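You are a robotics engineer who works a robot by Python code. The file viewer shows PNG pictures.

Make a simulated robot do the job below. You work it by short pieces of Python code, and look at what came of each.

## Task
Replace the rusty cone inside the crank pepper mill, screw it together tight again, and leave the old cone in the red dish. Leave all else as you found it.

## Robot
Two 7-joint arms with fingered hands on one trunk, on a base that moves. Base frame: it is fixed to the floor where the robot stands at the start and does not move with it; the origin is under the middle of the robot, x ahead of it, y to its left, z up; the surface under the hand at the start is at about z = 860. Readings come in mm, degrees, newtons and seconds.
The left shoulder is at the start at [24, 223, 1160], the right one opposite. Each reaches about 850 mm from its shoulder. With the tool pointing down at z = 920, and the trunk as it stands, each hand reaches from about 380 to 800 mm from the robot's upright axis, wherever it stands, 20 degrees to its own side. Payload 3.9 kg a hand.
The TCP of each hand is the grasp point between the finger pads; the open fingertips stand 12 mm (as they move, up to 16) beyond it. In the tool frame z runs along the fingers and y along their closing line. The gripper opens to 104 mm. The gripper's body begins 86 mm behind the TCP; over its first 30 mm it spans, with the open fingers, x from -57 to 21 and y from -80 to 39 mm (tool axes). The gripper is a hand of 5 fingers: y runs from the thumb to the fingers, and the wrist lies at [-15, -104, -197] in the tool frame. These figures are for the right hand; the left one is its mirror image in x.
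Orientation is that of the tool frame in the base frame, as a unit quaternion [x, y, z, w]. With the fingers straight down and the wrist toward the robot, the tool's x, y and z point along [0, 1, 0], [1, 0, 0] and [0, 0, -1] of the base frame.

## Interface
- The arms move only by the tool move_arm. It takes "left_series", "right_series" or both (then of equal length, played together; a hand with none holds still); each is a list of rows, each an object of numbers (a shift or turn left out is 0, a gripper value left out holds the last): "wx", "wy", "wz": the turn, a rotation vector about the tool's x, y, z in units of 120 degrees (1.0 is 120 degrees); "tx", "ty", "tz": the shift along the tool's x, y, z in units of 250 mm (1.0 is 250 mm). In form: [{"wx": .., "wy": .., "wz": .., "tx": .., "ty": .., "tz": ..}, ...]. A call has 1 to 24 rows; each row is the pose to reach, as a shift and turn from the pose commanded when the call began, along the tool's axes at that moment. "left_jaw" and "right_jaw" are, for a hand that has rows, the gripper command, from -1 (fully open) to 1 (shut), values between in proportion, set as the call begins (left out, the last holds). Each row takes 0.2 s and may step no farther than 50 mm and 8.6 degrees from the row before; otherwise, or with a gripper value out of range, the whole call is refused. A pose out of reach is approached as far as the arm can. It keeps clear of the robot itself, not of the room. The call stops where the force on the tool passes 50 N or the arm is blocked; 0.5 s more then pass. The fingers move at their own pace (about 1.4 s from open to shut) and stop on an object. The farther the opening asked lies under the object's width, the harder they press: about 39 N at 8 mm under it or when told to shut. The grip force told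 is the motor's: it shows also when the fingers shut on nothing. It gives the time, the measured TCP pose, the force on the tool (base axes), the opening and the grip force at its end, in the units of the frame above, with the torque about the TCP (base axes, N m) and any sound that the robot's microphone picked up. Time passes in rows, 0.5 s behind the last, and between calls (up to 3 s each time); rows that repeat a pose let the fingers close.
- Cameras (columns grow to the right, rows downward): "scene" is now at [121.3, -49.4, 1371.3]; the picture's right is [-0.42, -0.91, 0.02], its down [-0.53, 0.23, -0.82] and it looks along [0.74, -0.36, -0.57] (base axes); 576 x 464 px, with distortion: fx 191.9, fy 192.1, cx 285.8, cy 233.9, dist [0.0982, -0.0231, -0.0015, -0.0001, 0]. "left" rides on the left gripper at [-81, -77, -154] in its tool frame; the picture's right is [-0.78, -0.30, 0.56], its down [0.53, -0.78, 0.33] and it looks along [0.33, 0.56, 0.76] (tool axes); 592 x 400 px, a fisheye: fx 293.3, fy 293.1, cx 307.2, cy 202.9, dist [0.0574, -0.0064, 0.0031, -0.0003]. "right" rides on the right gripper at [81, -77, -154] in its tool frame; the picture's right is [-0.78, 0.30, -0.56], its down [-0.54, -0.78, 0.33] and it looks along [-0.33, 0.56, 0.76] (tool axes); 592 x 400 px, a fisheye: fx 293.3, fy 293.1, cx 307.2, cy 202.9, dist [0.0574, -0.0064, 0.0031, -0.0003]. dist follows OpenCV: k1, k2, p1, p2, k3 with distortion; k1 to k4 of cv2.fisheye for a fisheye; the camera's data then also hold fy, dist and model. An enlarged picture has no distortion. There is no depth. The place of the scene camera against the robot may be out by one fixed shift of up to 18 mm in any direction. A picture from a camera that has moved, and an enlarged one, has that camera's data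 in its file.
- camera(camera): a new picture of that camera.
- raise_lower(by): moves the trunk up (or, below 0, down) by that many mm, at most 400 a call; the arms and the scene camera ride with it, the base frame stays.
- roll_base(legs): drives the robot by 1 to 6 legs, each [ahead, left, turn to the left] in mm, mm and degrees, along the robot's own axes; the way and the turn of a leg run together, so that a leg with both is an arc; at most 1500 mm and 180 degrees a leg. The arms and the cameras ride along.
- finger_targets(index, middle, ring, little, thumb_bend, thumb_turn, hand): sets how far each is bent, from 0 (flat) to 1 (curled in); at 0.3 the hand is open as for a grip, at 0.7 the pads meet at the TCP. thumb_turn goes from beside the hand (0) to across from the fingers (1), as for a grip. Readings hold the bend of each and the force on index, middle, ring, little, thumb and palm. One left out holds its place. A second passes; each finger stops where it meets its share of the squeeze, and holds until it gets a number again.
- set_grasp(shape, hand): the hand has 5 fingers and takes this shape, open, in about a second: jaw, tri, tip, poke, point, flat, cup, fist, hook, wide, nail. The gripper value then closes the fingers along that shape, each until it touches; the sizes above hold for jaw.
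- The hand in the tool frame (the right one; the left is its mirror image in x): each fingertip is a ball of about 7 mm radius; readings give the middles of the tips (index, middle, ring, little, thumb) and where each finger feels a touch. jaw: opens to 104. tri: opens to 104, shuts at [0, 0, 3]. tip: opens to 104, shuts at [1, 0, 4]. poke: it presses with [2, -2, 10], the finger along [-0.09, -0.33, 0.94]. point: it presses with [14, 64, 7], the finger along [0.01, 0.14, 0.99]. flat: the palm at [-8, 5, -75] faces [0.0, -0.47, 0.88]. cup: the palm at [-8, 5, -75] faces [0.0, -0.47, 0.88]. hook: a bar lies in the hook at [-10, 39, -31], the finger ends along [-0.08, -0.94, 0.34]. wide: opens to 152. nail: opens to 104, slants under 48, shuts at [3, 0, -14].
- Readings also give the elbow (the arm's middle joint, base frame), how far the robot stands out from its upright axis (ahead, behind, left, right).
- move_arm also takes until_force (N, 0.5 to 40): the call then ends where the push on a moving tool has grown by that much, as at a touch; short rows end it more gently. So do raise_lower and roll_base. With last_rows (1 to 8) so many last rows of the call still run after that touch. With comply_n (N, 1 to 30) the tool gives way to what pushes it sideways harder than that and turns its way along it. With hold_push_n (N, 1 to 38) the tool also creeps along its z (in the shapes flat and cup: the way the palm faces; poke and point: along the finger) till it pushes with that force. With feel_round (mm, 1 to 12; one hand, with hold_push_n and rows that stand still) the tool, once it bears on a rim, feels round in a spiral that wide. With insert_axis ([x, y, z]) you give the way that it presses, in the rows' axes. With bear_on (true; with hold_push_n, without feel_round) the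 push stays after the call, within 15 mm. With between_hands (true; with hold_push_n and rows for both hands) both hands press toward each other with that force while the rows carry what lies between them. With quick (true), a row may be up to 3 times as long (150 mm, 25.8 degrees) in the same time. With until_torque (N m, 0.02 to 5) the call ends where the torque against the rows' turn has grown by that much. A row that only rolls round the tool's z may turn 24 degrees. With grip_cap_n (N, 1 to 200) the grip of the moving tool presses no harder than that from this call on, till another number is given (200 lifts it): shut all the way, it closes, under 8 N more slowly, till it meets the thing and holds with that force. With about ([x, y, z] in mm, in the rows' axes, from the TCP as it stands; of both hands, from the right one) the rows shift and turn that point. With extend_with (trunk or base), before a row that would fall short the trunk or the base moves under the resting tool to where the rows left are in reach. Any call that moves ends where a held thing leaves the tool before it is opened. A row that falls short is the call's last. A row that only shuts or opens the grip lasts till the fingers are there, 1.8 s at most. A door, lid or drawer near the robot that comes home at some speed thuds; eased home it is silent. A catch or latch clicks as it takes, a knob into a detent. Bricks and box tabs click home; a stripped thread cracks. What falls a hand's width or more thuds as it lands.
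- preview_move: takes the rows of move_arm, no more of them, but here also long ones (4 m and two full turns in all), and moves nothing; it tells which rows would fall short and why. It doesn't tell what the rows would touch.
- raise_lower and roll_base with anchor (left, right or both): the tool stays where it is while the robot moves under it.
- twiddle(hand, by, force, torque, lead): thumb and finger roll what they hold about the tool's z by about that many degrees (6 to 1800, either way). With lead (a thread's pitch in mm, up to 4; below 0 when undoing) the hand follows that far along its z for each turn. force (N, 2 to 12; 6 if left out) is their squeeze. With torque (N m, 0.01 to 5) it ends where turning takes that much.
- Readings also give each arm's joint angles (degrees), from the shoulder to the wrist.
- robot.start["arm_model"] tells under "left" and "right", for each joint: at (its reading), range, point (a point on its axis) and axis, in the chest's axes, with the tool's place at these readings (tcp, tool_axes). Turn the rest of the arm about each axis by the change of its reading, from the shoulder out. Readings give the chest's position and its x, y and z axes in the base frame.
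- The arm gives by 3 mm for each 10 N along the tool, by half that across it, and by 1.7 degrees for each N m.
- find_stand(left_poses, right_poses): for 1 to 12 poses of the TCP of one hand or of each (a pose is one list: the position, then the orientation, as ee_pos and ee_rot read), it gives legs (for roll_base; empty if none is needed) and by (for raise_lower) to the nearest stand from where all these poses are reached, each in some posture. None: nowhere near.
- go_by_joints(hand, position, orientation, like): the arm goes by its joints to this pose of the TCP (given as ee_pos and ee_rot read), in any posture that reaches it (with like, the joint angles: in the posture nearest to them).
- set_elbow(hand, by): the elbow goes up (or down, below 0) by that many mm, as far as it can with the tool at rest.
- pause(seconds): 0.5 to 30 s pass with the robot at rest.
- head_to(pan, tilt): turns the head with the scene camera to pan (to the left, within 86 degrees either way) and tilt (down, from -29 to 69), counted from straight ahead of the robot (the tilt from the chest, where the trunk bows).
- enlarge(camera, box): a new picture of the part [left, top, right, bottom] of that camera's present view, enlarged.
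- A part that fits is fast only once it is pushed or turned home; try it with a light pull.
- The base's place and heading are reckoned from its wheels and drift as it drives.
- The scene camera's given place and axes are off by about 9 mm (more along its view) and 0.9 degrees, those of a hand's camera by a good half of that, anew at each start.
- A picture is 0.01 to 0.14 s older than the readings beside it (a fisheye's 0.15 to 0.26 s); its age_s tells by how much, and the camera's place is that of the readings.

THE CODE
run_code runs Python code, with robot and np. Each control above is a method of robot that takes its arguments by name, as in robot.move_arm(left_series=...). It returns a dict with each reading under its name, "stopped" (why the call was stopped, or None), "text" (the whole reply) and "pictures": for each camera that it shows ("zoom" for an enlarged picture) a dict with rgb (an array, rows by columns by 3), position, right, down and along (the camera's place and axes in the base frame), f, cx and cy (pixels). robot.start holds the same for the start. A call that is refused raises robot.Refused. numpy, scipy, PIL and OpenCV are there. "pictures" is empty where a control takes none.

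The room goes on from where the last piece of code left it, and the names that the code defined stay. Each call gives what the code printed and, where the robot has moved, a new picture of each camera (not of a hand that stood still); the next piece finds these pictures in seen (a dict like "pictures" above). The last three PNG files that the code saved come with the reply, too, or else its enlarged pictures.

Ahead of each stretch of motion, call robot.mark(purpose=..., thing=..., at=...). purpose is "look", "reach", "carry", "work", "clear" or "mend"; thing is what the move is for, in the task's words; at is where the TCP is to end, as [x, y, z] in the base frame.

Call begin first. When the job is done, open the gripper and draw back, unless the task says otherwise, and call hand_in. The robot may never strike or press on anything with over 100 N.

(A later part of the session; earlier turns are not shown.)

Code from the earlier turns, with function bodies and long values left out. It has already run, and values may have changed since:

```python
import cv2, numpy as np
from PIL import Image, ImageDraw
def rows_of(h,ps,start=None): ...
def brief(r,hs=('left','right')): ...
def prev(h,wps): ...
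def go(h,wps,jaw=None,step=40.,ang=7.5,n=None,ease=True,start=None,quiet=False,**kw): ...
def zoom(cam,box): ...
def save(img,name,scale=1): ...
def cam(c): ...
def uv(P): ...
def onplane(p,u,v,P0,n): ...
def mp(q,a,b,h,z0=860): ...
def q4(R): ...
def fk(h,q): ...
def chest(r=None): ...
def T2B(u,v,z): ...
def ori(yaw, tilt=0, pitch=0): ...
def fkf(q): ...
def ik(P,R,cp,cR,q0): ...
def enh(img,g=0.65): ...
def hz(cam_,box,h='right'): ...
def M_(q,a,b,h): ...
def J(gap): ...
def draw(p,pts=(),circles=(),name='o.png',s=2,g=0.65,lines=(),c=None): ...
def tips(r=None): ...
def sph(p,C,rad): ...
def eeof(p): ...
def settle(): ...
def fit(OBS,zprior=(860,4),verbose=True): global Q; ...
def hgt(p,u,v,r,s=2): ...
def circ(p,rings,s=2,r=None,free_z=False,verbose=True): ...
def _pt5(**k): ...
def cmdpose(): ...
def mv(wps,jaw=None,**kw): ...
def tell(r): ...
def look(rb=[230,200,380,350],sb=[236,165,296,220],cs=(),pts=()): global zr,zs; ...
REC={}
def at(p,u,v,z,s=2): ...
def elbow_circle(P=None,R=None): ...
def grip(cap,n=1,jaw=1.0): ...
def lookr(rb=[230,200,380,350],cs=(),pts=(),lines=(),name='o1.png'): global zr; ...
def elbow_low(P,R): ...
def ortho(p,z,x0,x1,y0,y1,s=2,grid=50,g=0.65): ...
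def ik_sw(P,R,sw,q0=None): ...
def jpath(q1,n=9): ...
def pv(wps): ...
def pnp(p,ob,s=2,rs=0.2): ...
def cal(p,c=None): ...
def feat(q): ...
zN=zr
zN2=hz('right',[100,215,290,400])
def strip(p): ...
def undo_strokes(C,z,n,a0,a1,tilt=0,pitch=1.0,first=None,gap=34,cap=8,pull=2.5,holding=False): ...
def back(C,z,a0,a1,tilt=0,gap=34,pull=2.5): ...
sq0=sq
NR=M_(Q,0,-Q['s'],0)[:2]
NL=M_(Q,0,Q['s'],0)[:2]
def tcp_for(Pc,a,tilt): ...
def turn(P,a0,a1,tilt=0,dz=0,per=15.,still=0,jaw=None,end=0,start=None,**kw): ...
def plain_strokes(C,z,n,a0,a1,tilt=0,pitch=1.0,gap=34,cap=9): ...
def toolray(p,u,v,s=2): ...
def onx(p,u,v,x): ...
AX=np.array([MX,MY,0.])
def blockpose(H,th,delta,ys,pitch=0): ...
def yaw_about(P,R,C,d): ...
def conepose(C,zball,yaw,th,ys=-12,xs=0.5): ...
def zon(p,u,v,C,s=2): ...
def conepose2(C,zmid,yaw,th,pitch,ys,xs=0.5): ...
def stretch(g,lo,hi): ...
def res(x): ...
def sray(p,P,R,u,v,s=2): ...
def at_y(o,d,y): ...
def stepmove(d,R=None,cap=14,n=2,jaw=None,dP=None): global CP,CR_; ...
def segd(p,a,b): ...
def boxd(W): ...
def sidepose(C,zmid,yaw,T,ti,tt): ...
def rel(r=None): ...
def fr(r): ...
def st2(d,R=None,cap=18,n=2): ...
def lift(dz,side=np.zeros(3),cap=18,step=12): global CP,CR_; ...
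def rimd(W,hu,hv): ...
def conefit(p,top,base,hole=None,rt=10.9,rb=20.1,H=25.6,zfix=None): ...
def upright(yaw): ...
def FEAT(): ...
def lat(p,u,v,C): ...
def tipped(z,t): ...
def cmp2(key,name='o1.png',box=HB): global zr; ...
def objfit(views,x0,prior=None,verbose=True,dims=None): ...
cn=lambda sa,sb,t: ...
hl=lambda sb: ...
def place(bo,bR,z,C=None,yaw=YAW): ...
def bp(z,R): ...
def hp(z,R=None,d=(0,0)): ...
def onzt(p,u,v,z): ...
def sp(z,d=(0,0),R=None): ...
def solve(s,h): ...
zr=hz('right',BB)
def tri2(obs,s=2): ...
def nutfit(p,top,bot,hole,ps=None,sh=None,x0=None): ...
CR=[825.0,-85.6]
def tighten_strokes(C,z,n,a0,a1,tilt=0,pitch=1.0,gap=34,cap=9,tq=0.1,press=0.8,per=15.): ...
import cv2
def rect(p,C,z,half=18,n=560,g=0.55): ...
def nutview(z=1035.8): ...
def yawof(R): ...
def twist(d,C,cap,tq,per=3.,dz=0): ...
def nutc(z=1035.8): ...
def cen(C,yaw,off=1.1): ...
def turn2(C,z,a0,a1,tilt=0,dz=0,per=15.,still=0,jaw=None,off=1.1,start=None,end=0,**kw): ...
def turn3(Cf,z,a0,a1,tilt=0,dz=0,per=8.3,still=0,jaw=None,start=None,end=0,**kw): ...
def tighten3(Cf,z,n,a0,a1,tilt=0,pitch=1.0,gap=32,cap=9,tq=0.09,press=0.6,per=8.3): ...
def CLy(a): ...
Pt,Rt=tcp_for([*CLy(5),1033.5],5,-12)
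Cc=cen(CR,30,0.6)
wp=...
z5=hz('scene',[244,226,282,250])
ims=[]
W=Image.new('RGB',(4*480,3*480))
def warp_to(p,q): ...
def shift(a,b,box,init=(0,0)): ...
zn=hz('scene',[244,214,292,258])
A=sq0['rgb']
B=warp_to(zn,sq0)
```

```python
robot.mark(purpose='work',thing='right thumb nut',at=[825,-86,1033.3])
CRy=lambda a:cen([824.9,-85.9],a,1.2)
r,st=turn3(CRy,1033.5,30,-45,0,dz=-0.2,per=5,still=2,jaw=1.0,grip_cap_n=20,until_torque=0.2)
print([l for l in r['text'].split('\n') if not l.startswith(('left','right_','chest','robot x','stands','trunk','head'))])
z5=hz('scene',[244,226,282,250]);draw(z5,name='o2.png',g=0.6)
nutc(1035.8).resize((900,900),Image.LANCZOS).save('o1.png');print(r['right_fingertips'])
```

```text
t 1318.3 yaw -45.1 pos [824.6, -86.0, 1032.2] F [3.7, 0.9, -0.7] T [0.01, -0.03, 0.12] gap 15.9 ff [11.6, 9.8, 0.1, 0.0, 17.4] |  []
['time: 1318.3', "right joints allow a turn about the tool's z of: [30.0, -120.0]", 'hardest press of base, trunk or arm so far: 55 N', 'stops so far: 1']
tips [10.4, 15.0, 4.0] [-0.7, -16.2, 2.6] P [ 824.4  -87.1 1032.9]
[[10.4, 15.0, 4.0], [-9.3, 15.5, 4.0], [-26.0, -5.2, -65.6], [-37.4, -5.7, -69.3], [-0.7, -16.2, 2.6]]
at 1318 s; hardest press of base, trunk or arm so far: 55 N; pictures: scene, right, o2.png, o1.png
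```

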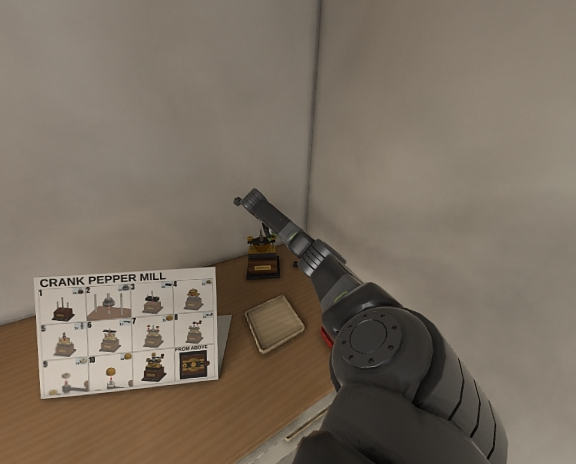

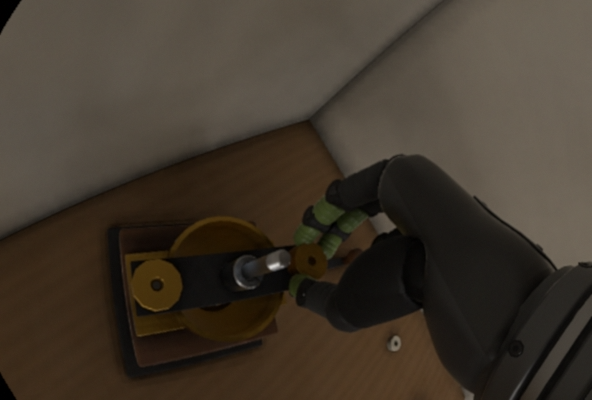

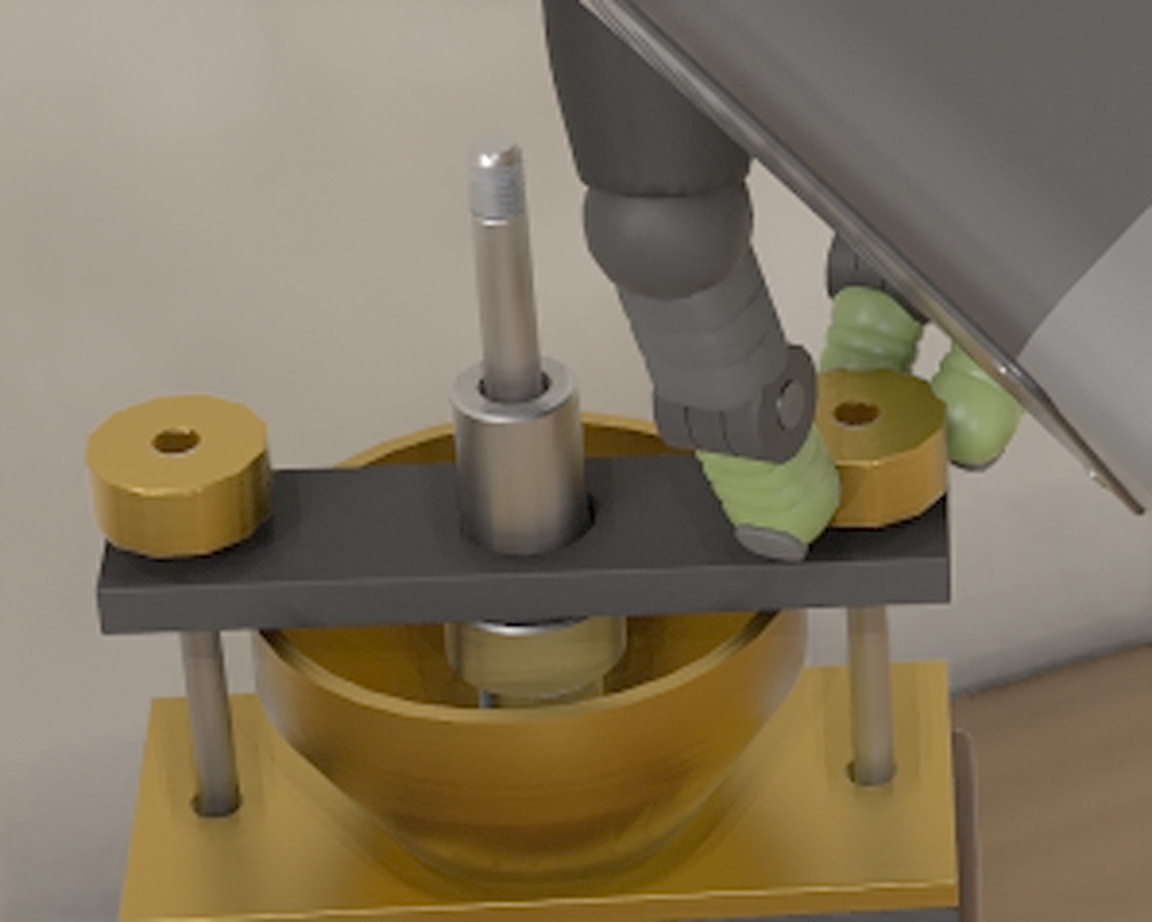

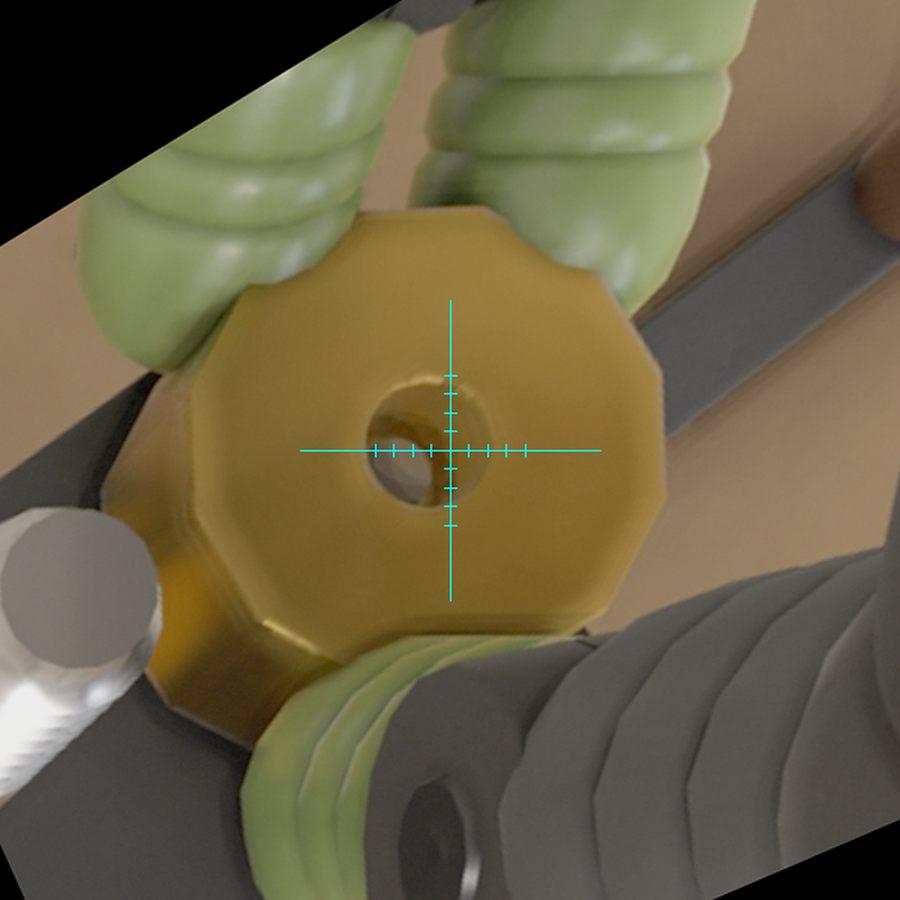

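```python
r,st=turn3(CRy,1033.4,-45,5,0,still=1,jaw=J(32),start=st)
r,st=turn3(CRy,1033.4,5,-40,0,dz=-0.1,per=4,still=2,jaw=1.0,grip_cap_n=20,until_torque=0.22,start=st)
print([l for l in r['text'].split('\n') if not l.startswith(('left','right_','chest','robot x','stands','trunk','head'))])
z5=hz('scene',[244,226,282,250]);draw(z5,name='o2.png',g=0.6)
nutc(1035.8).resize((900,900),Image.LANCZOS).save('o1.png');print(r['right_fingertips'])
```

```text
t 1321.9 yaw 5.1 pos [826.2, -87.5, 1033.9] F [0.5, -0.3, 0.6] T [0.02, 0.03, 0.02] gap 30.4 ff [0.1, 0.1, 0.1, 0.0, 0.0] |  []
t 1326.8 yaw -28.9 pos [824.6, -85.5, 1033.5] F [2.5, 0.8, 0.4] T [0.01, -0.02, 0.2] gap 14.5 ff [13.8, 11.4, 0.0, 0.0, 20.0] | stopped in row 12 (right hand): the torque grew by the amoun []
['time: 1326.8', "right joints allow a turn about the tool's z of: [50.0, -100.0]", 'hardest press of base, trunk or arm so far: 55 N', 'stops so far: 1', 'stopped in row 12 (right hand): the torque grew by the amount asked; the commanded pose is now the measured one']
tips [10.3, 12.7, 3.8] [-0.8, -16.7, 2.6] P [ 826.5  -86.2 1034.1]
[[10.3, 12.7, 3.8], [-8.3, 15.6, 3.8], [-25.7, -4.2, -65.8], [-37.4, -5.3, -70.3], [-0.8, -16.7, 2.6]]
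at 1327 s; hardest press of base, trunk or arm so far: 55 N; pictures: scene, right, o2.png, o1.png
```

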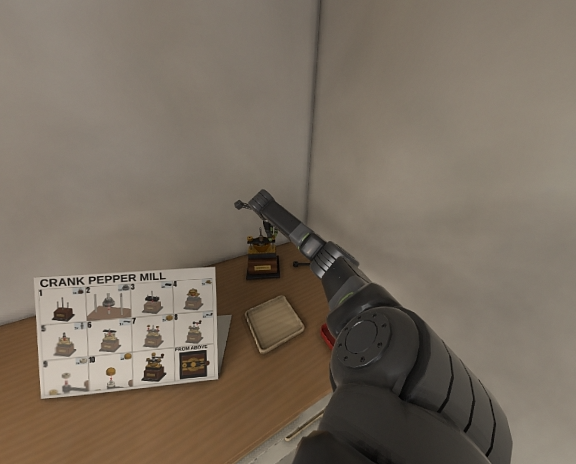

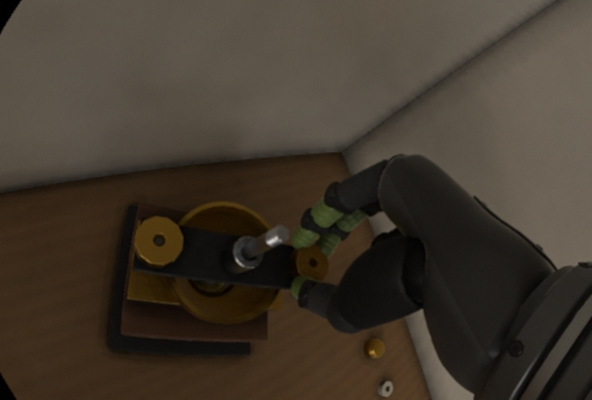

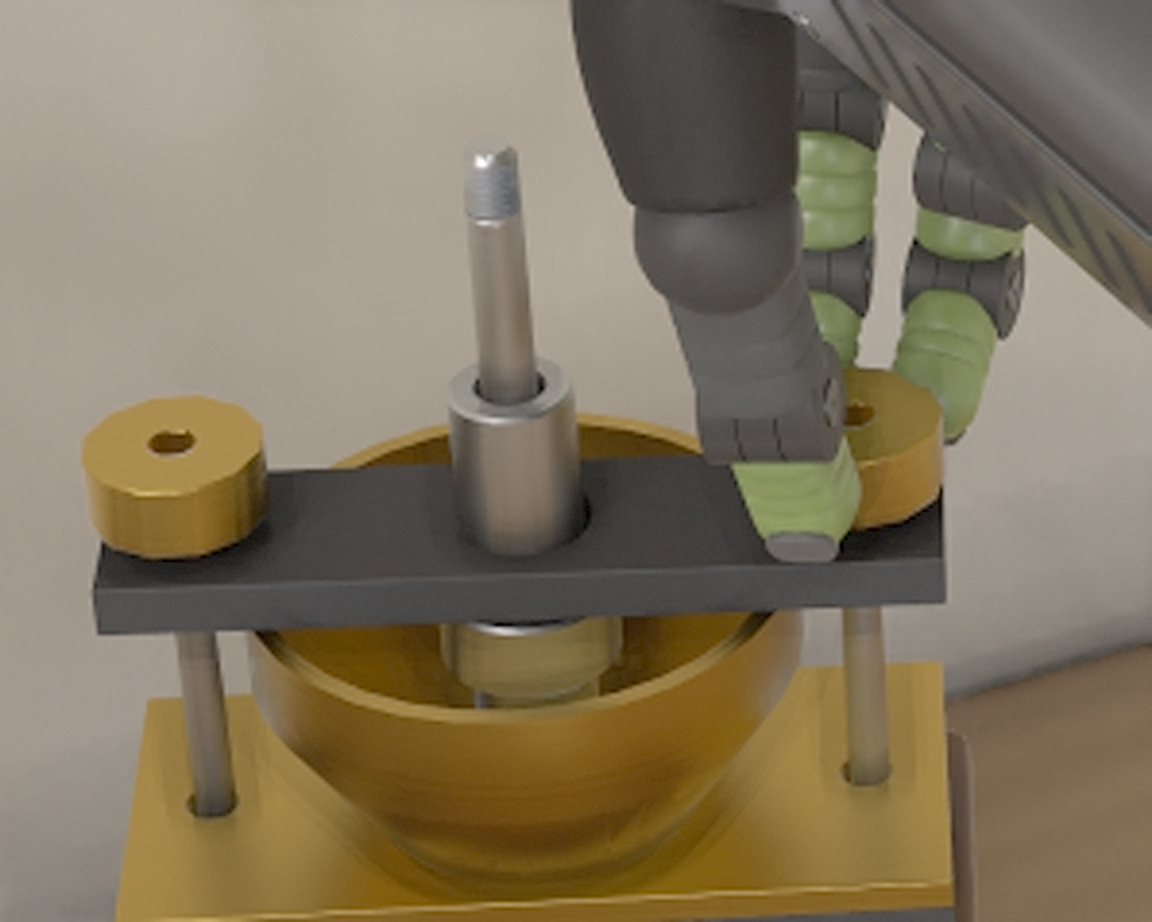

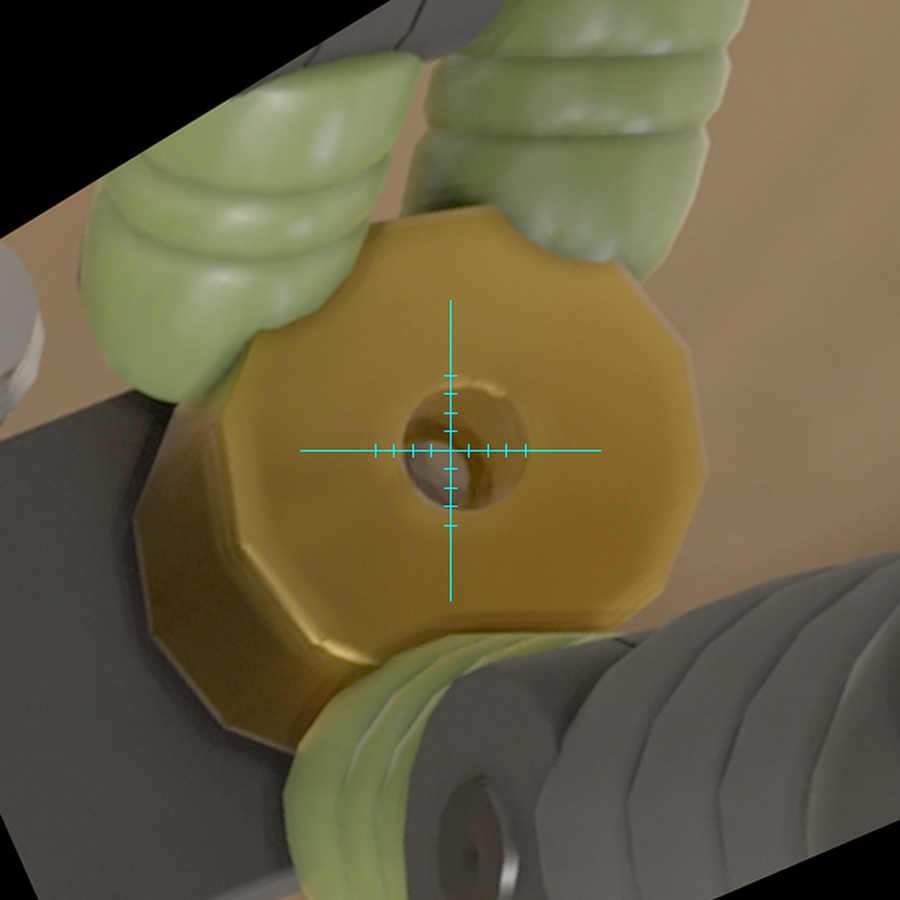

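```python
zl=hz('right',[120,200,200,280])
ims=[rect(zN,NR,1035.8),rect(zN2,NL,1035.8),rect(zl,NL,1035.8)]
Image.fromarray(np.hstack(ims)).save('o1.png')
```

```text
at 1327 s; hardest press of base, trunk or arm so far: 55 N; pictures: o1.png
```

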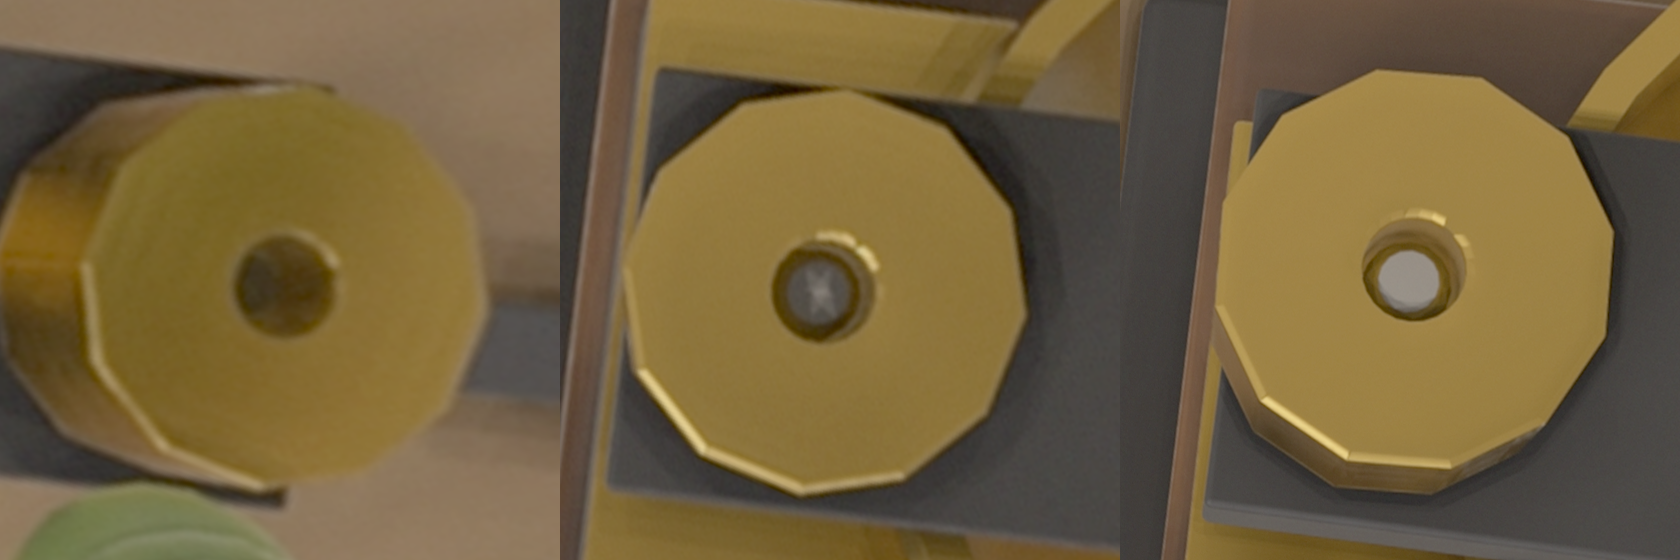

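```python
robot.mark(purpose='clear',thing='right thumb nut',at=[825,-84,1100])
Pt,Rt=tcp_for([*CRy(-29),1033.5],-29,0)
r=mv([(Pt,Rt)],jaw=J(34),n=2,grip_cap_n=20)
robot.mark(purpose='reach',thing='left thumb nut',at=[835,9.5,1033.5])
def CLy(a):
    w=(55-a)/85.;return np.array([835.1,9.0])*(1-w)+np.array([837.0,10.5])*w-0.7*ori(a).apply([1,0,0])[:2]
Pe,Re=tcp_for([*CLy(50),1033.5],50,-12)
wp=[(Pt+[0,0,20],Rt),(Pt+[0,-1,45],ori(-22)),(np.array([826,-80,1102.]),ori(-5,-2)),(np.array([830,-40,1112.]),ori(18,-7)),(Pe+[0,-2,68],ori(38,-11)),(Pe+[0,0,40],ori(48,-12)),(Pe+[0,0,17],Re)]
pv(wp);r=mv(wp,step=18,ang=8,grip_cap_n=200)
r=mv([(Pe,Re)],step=5,until_force=4)
nutc(1035.8).resize((900,900),Image.LANCZOS).save('o1.png')
```

```text
t 1327.6 stopped: None
right pos [824.2, -86.7, 1033.9] y [0.873, -0.488, 0.0] z [0.002, 0.004, -1.0] F [0.5, 0.4, -0.4] T [-0.02, -0.01, -0.04] gap 22.7 grip 0.2 ff [0.4, 0.1, 0.1, 0.0, 0.0, 0.0]
   joints [39.8, 57.4, -11.0, 68.1, 19.7, -90.4, 59.8] elbow [475.8, -205.3, 1144.7]
   settled [ 823.7  -87.4 1032.5] elbow uv [ 395. -335. 1145.] tips [10.5, 18.1, 4.1] [-0.5, -21.3, 3.0]
    ["right joints allow a turn about the tool's z of: [50.0, -100.0]", 'hardest press of base, trunk or arm so far: 55 N', 'stops so far: 1']
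every row is in reach
t 1331.3 stopped: None
right pos [833.9, 9.3, 1050.3] y [0.644, 0.765, -0.002] z [0.158, -0.136, -0.978] F [-0.4, -0.3, 0.5] T [0.0, 0.0, -0.01] gap 35.7 grip 0.1 ff [0.1, 0.1, 0.0, 0.0, 0.0, 0.0]
   joints [47.6, 56.4, -13.9, 60.4, 51.8, -70.1, -22.8] elbow [487.8, -191.4, 1166.0]
   settled [ 834.3    9.8 1050.5] elbow uv [ 411. -326. 1166.] tips [8.4, 24.7, 3.7] [-0.1, -25.1, 2.9]
    ["right joints allow a turn about the tool's z of: [120.0, -30.0]", 'hardest press of base, trunk or arm so far: 55 N', 'stops so far: 1']
t 1332.8 stopped: None
right pos [835.3, 7.6, 1032.4] y [0.644, 0.765, -0.002] z [0.16, -0.137, -0.978] F [-1.4, 0.4, 1.2] T [0.0, 0.04, 0.04] gap 35.7 grip 0.0 ff [0.0, 0.0, 0.0, 0.1, 0.0, 0.0]
   joints [45.8, 55.9, -13.5, 59.5, 52.0, -68.0, -23.4] elbow [485.6, -190.0, 1157.7]
   settled [ 835.2    7.8 1033.2] elbow uv [ 409. -324. 1158.] tips [8.4, 24.7, 3.7] [-0.1, -25.1, 2.9]
    ["right joints allow a turn about the tool's z of: [120.0, -30.0]", 'hardest press of base, trunk or arm so far: 55 N', 'stops so far: 1']
tips [8.4, 24.7, 3.7] [-0.1, -25.1, 2.9] P [ 835.2    7.8 1033.2]
at 1333 s; hardest press of base, trunk or arm so far: 55 N; pictures: scene, right, o1.png
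```

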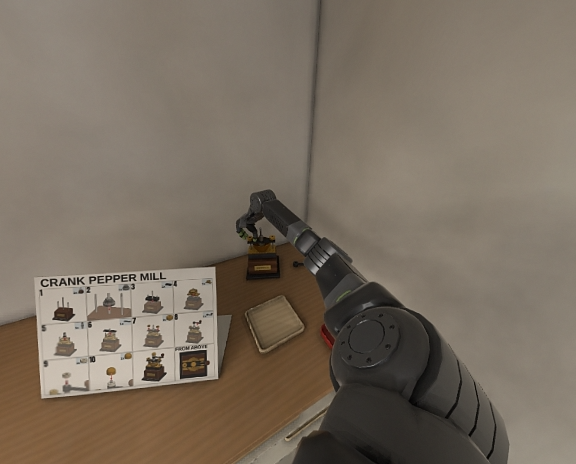

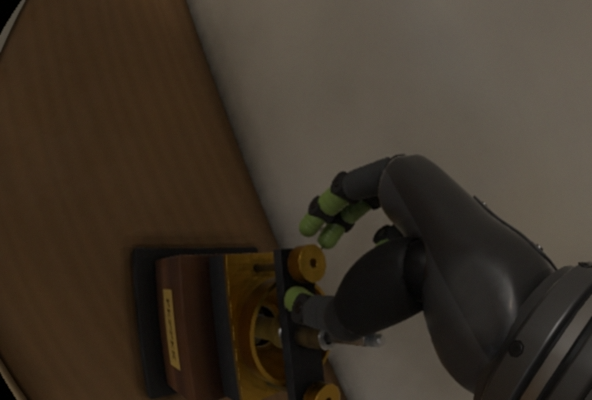

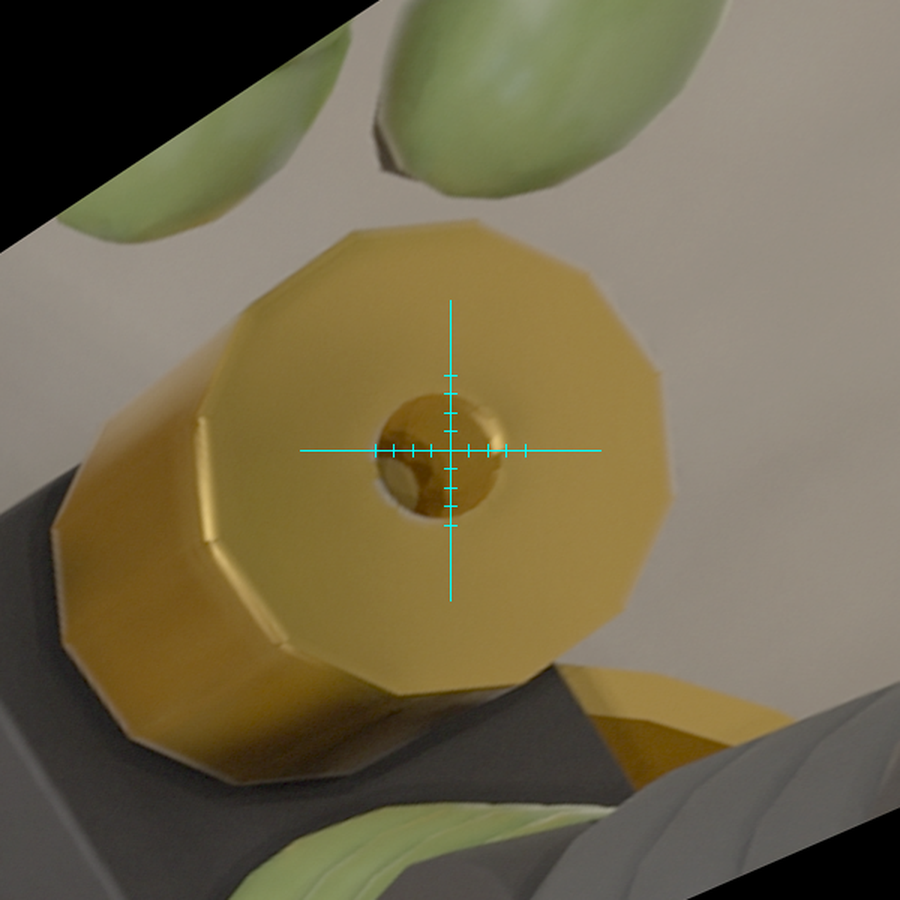

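```python
robot.mark(purpose='work',thing='left thumb nut',at=[836,10,1033.3])
r,st=turn3(CLy,1033.4,50,-28,-12,dz=-0.1,per=4,still=2,jaw=1.0,grip_cap_n=20,until_torque=0.22)
print([l for l in r['text'].split('\n') if not l.startswith(('left','right_','chest','robot x','stands','trunk','head'))])
nutc(1035.8).resize((900,900),Image.LANCZOS).save('o1.png');print(r['right_fingertips'])
```

```text
t 1336.2 yaw 27.1 pos [834.1, 13.2, 1033.4] F [-1.9, 2.3, -0.6] T [0.0, 0.0, 0.22] gap 17.9 ff [6.9, 10.6, 0.0, 0.0, 16.0] | stopped in row 9 (right hand): the torque grew by the amount []
['time: 1336.2', "right joints allow a turn about the tool's z of: [90.0, -50.0]", 'hardest press of base, trunk or arm so far: 55 N', 'stops so far: 1', 'stopped in row 9 (right hand): the torque grew by the amount asked; the commanded pose is now the measured one']
tips [9.2, 12.3, 2.7] [-1.2, -16.7, 2.5] P [ 835.1   13.5 1033.5]
[[9.2, 12.3, 2.7], [-10.2, 17.1, 4.1], [-24.7, -4.2, -65.6], [-36.2, -4.6, -70.9], [-1.2, -16.7, 2.5]]
at 1336 s; hardest press of base, trunk or arm so far: 55 N; pictures: scene, right, o1.png
```

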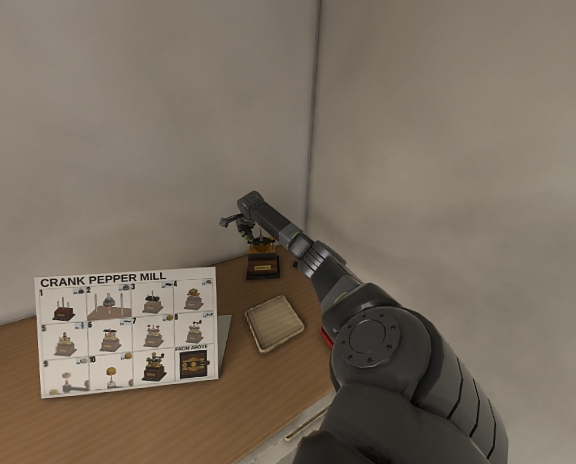

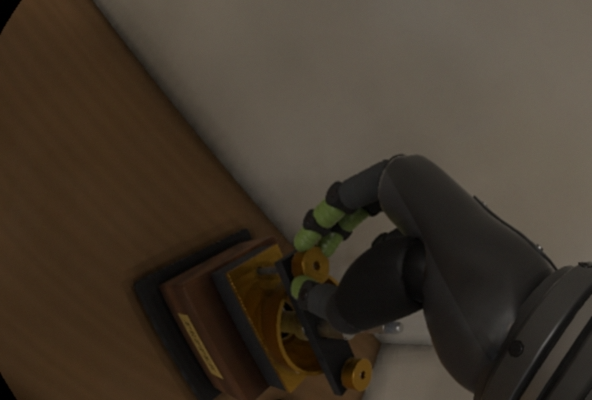

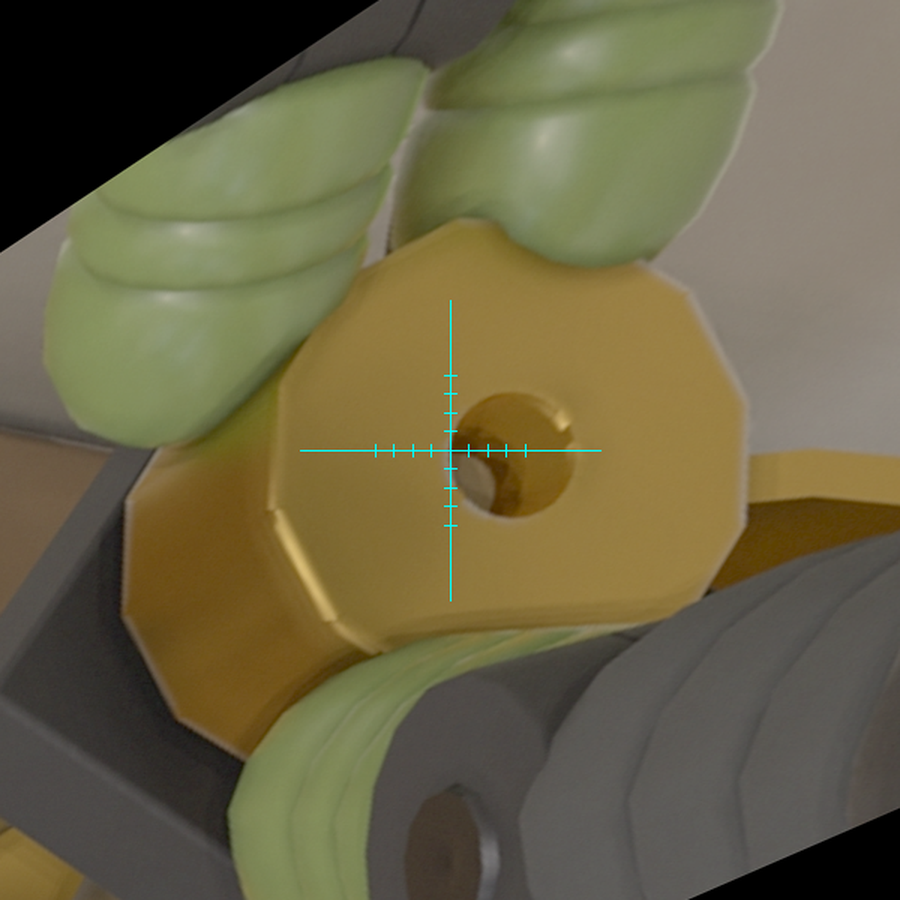

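```python
ks=['crank_on','crank_hover','crank_tab','crank_open'];ims=[]
for k in ks:
    e=REC[k];P,R=e['cmd'];M=R.as_matrix();print(k,list(e.keys()),P,'yaw',round(yawof(R),1),'z',np.round(M[:,2],2).tolist(),e['z']['f'],e['z']['cx'],e['z']['cy'])
    ims.append(Image.fromarray(enh(e['z']['rgb'],0.6)).resize((800,800),Image.LANCZOS))
W=Image.new('RGB',(1600,1600))
for i,im in enumerate(ims): W.paste(im,(i%2*800,i//2*800))
W.save('o1.png')
for k in ks:
    if 's' in REC[k]: draw(REC[k]['s'],name='o2.png',g=0.7)
zc=hz('scene',[282,245,342,295]);draw(zc,name='o3.png',g=0.7,pts=[[815,-190.4,880.4],[652,-313,871.5],[719.5,-298,883]])
```

```text
crank_on ['cmd', 'z'] [ 830.5  -38.5 1056.9] yaw 5.0 z [-0.0, 0.0, -1.0] 739.4 286.9 34.8
crank_hover ['cmd', 'z'] [ 830.6  -38.1 1102.4] yaw 5.0 z [-0.0, 0.0, -1.0] 739.4 286.9 34.8
crank_tab ['cmd', 'z'] [ 815.1 -190.1  876.1] yaw 5.0 z [-0.0, -0.0, -1.0] 739.4 286.9 34.8
crank_open ['cmd', 'z'] [ 815.2 -190.7  876.5] yaw 5.0 z [-0.0, -0.0, -1.0] 739.4 286.9 34.8
at 1336 s; hardest press of base, trunk or arm so far: 55 N; pictures: o1.png, o3.png
```

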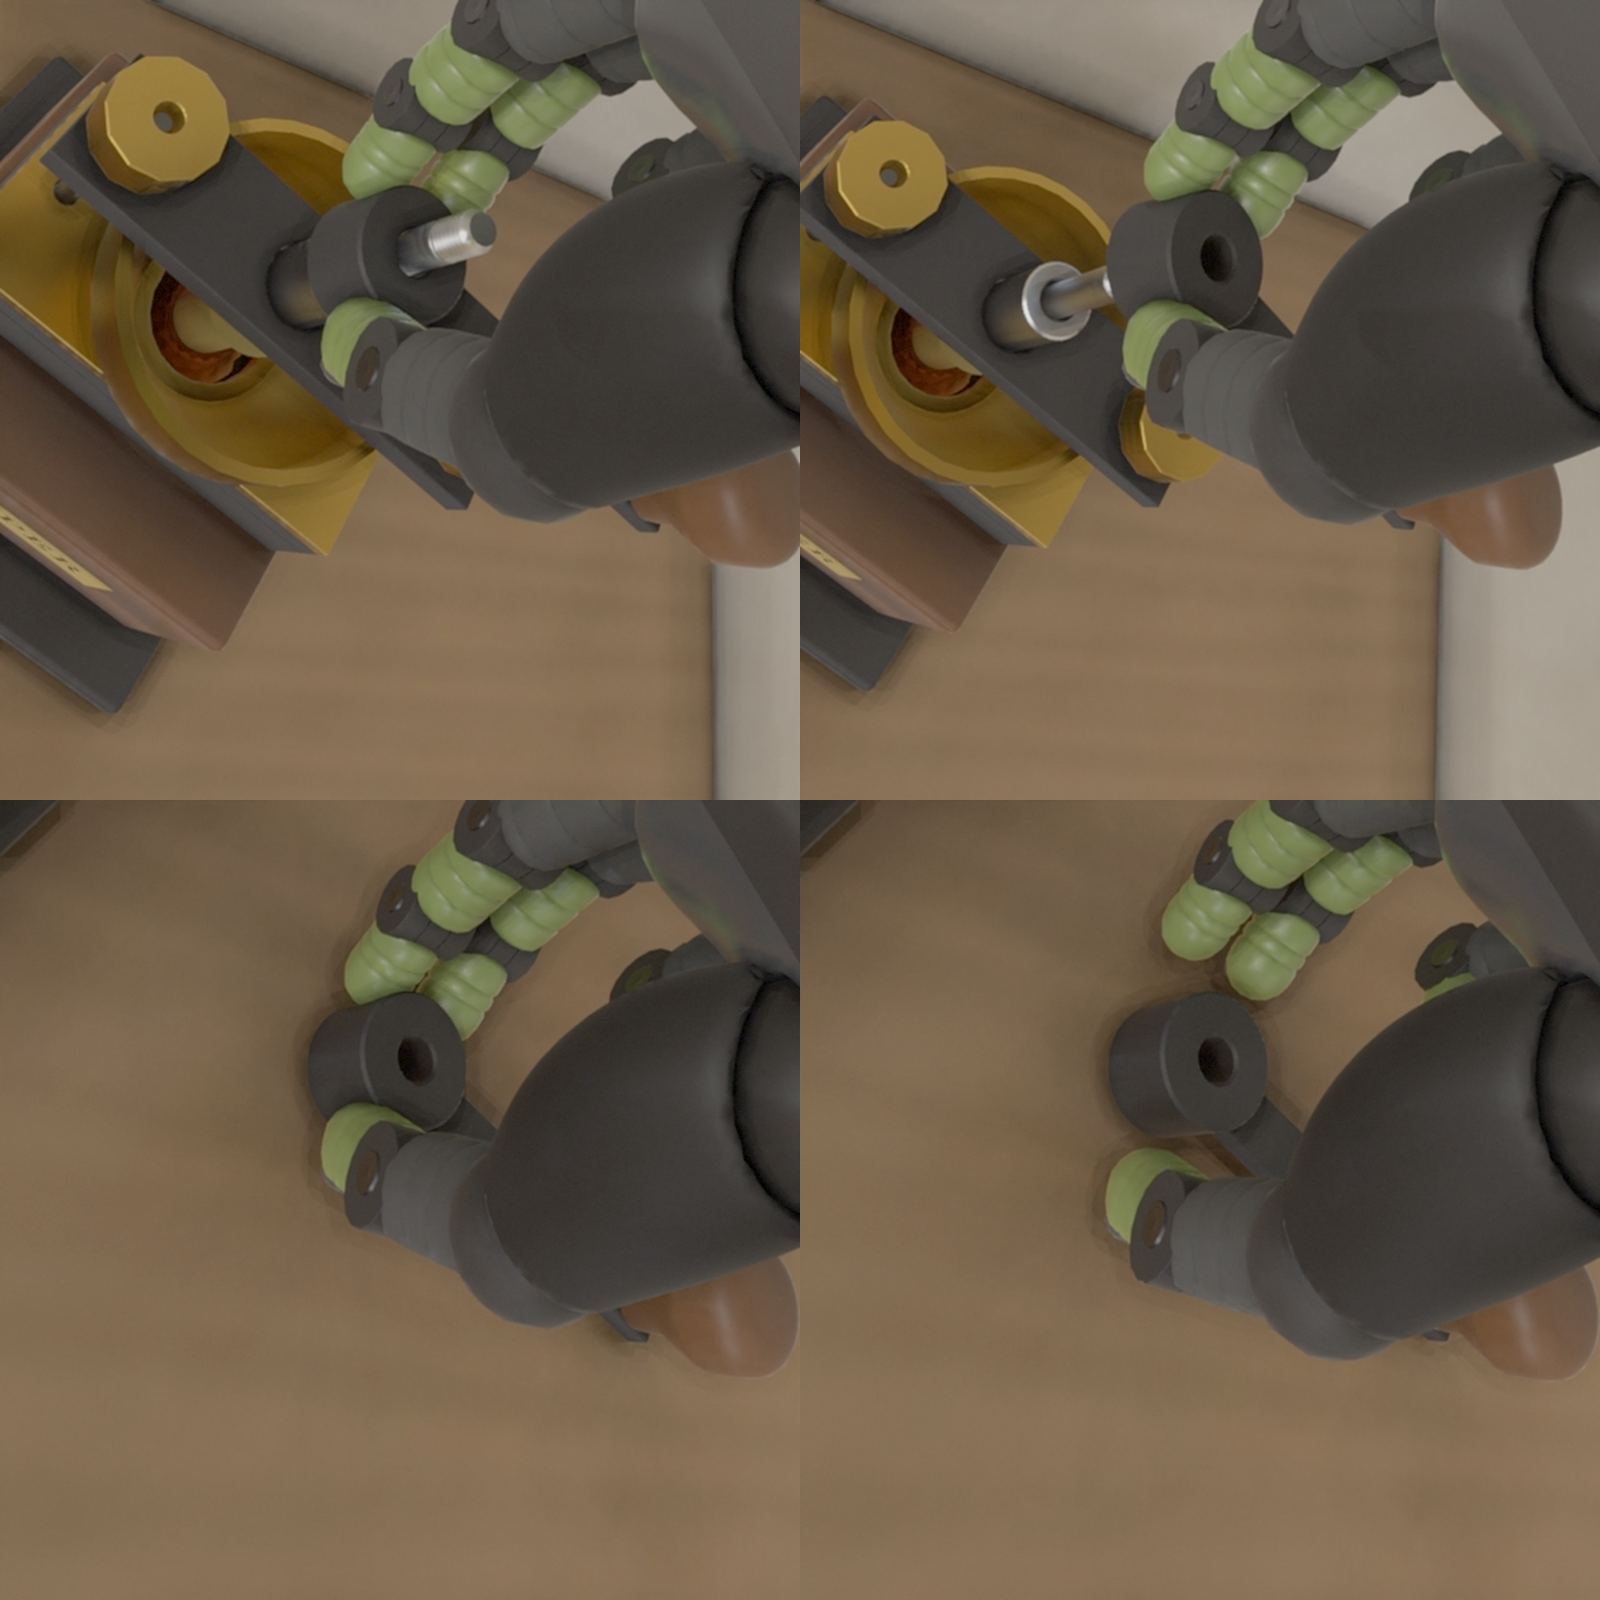

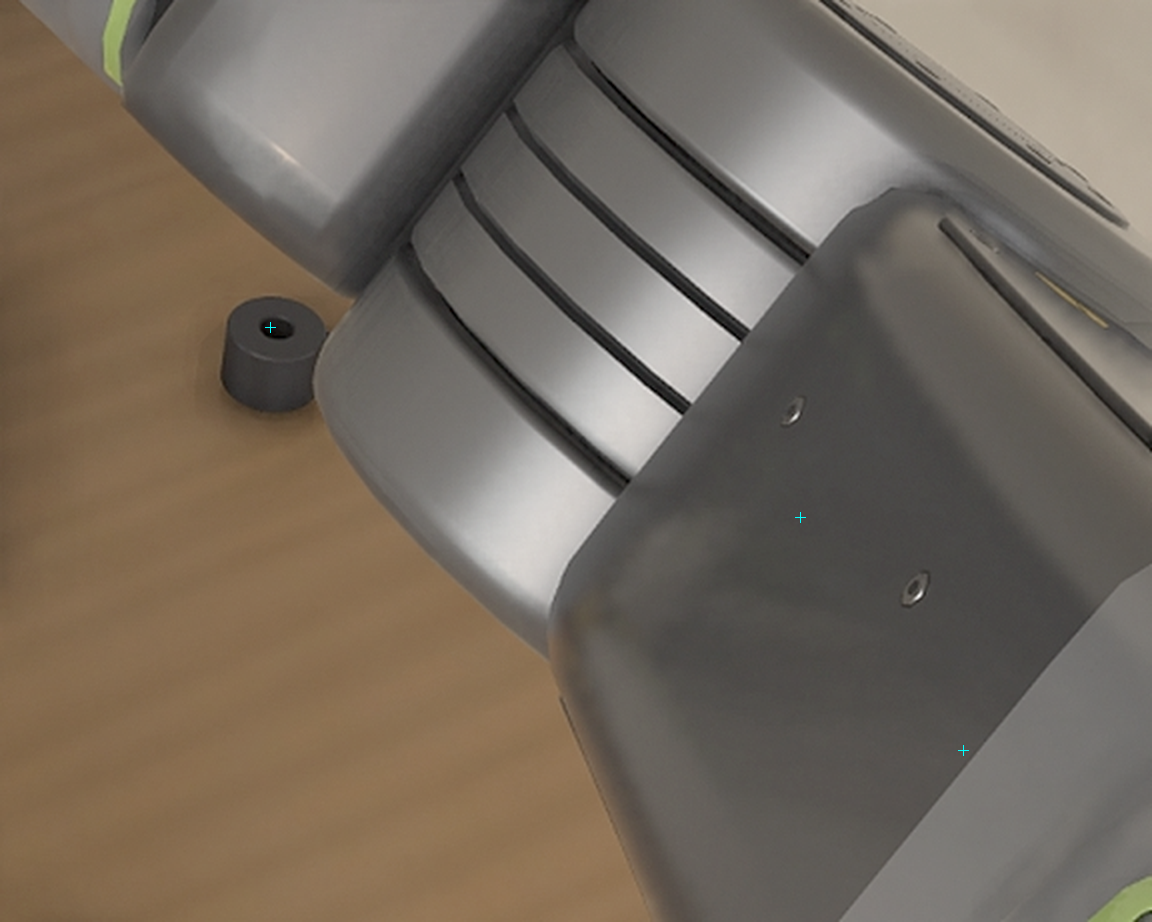

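```python
robot.mark(purpose='clear',thing='left thumb nut',at=[835,5,1100])
Pt,Rt=tcp_for([*CLy(27),1033.5],27,-12)
r=mv([(Pt,Rt)],jaw=J(38),n=2,grip_cap_n=20)
robot.mark(purpose='reach',thing='crank',at=[815.2,-190.7,876.5])
R5=ori(5)
wp=[(Pt+[0,0,20],Rt),(Pt+[0,2,50],Rt),(np.array([832,-5,1105.]),ori(23,-10)),(np.array([826,-70,1115.]),ori(15,-5)),(np.array([818,-160,1085.]),ori(8,-1)),(np.array([815.2,-192,1010.]),R5),(np.array([815.2,-191,905.]),R5)]
pv(wp);print([round(float(x)) for x in [elbow_low(*wp[-1])]] if False else '')
r=mv(wp,step=26,grip_cap_n=200)
KB=[210,190,410,390]
lookr(KB,cs=[([815,-190.7,880.4],13)]);print(zr['f'],zr['cx'],zr['cy'])
```

```text
t 1337.0 stopped: None
right pos [835.4, 9.8, 1032.9] y [0.891, 0.453, -0.002] z [0.093, -0.187, -0.978] F [-0.5, 0.5, 0.9] T [-0.02, 0.01, -0.02] gap 26.1 grip 0.0 ff [0.4, 0.0, 0.1, 0.0, 0.0, 0.0]
   joints [46.9, 53.3, -16.3, 63.3, 34.0, -72.5, 5.6] elbow [487.4, -176.3, 1150.3]
   settled [ 836.7    8.7 1032.4] elbow uv [ 415. -311. 1150.] tips [9.2, 17.0, 2.6] [-1.8, -20.9, 2.1]
    ["right joints allow a turn about the tool's z of: [80.0, -50.0]", 'hardest press of base, trunk or arm so far: 55 N', 'stops so far: 1']
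every row is in reach

t 1341.4 stopped: None
right pos [815.2, -191.8, 905.1] y [0.996, 0.09, 0.0] z [0.0, 0.0, -1.0] F [0.0, -0.4, 0.2] T [0.01, -0.03, 0.03] gap 40.8 grip 0.1 ff [0.0, 0.0, 0.0, 0.0, 0.1, 0.0]
   joints [4.2, 56.2, 19.8, 62.7, 41.3, -56.7, 13.1] elbow [411.0, -286.5, 1102.6]
   settled [ 815.9 -189.9  905.3] elbow uv [ 309. -394. 1103.] tips [7.8, 26.4, 2.9] [-0.1, -26.6, 2.1]
    ["right joints allow a turn about the tool's z of: [90.0, -50.0]", 'hardest press of base, trunk or arm so far: 55 N', 'stops so far: 1']
739.4 286.9 34.8
at 1341 s; hardest press of base, trunk or arm so far: 55 N; pictures: scene, right, o1.png
```

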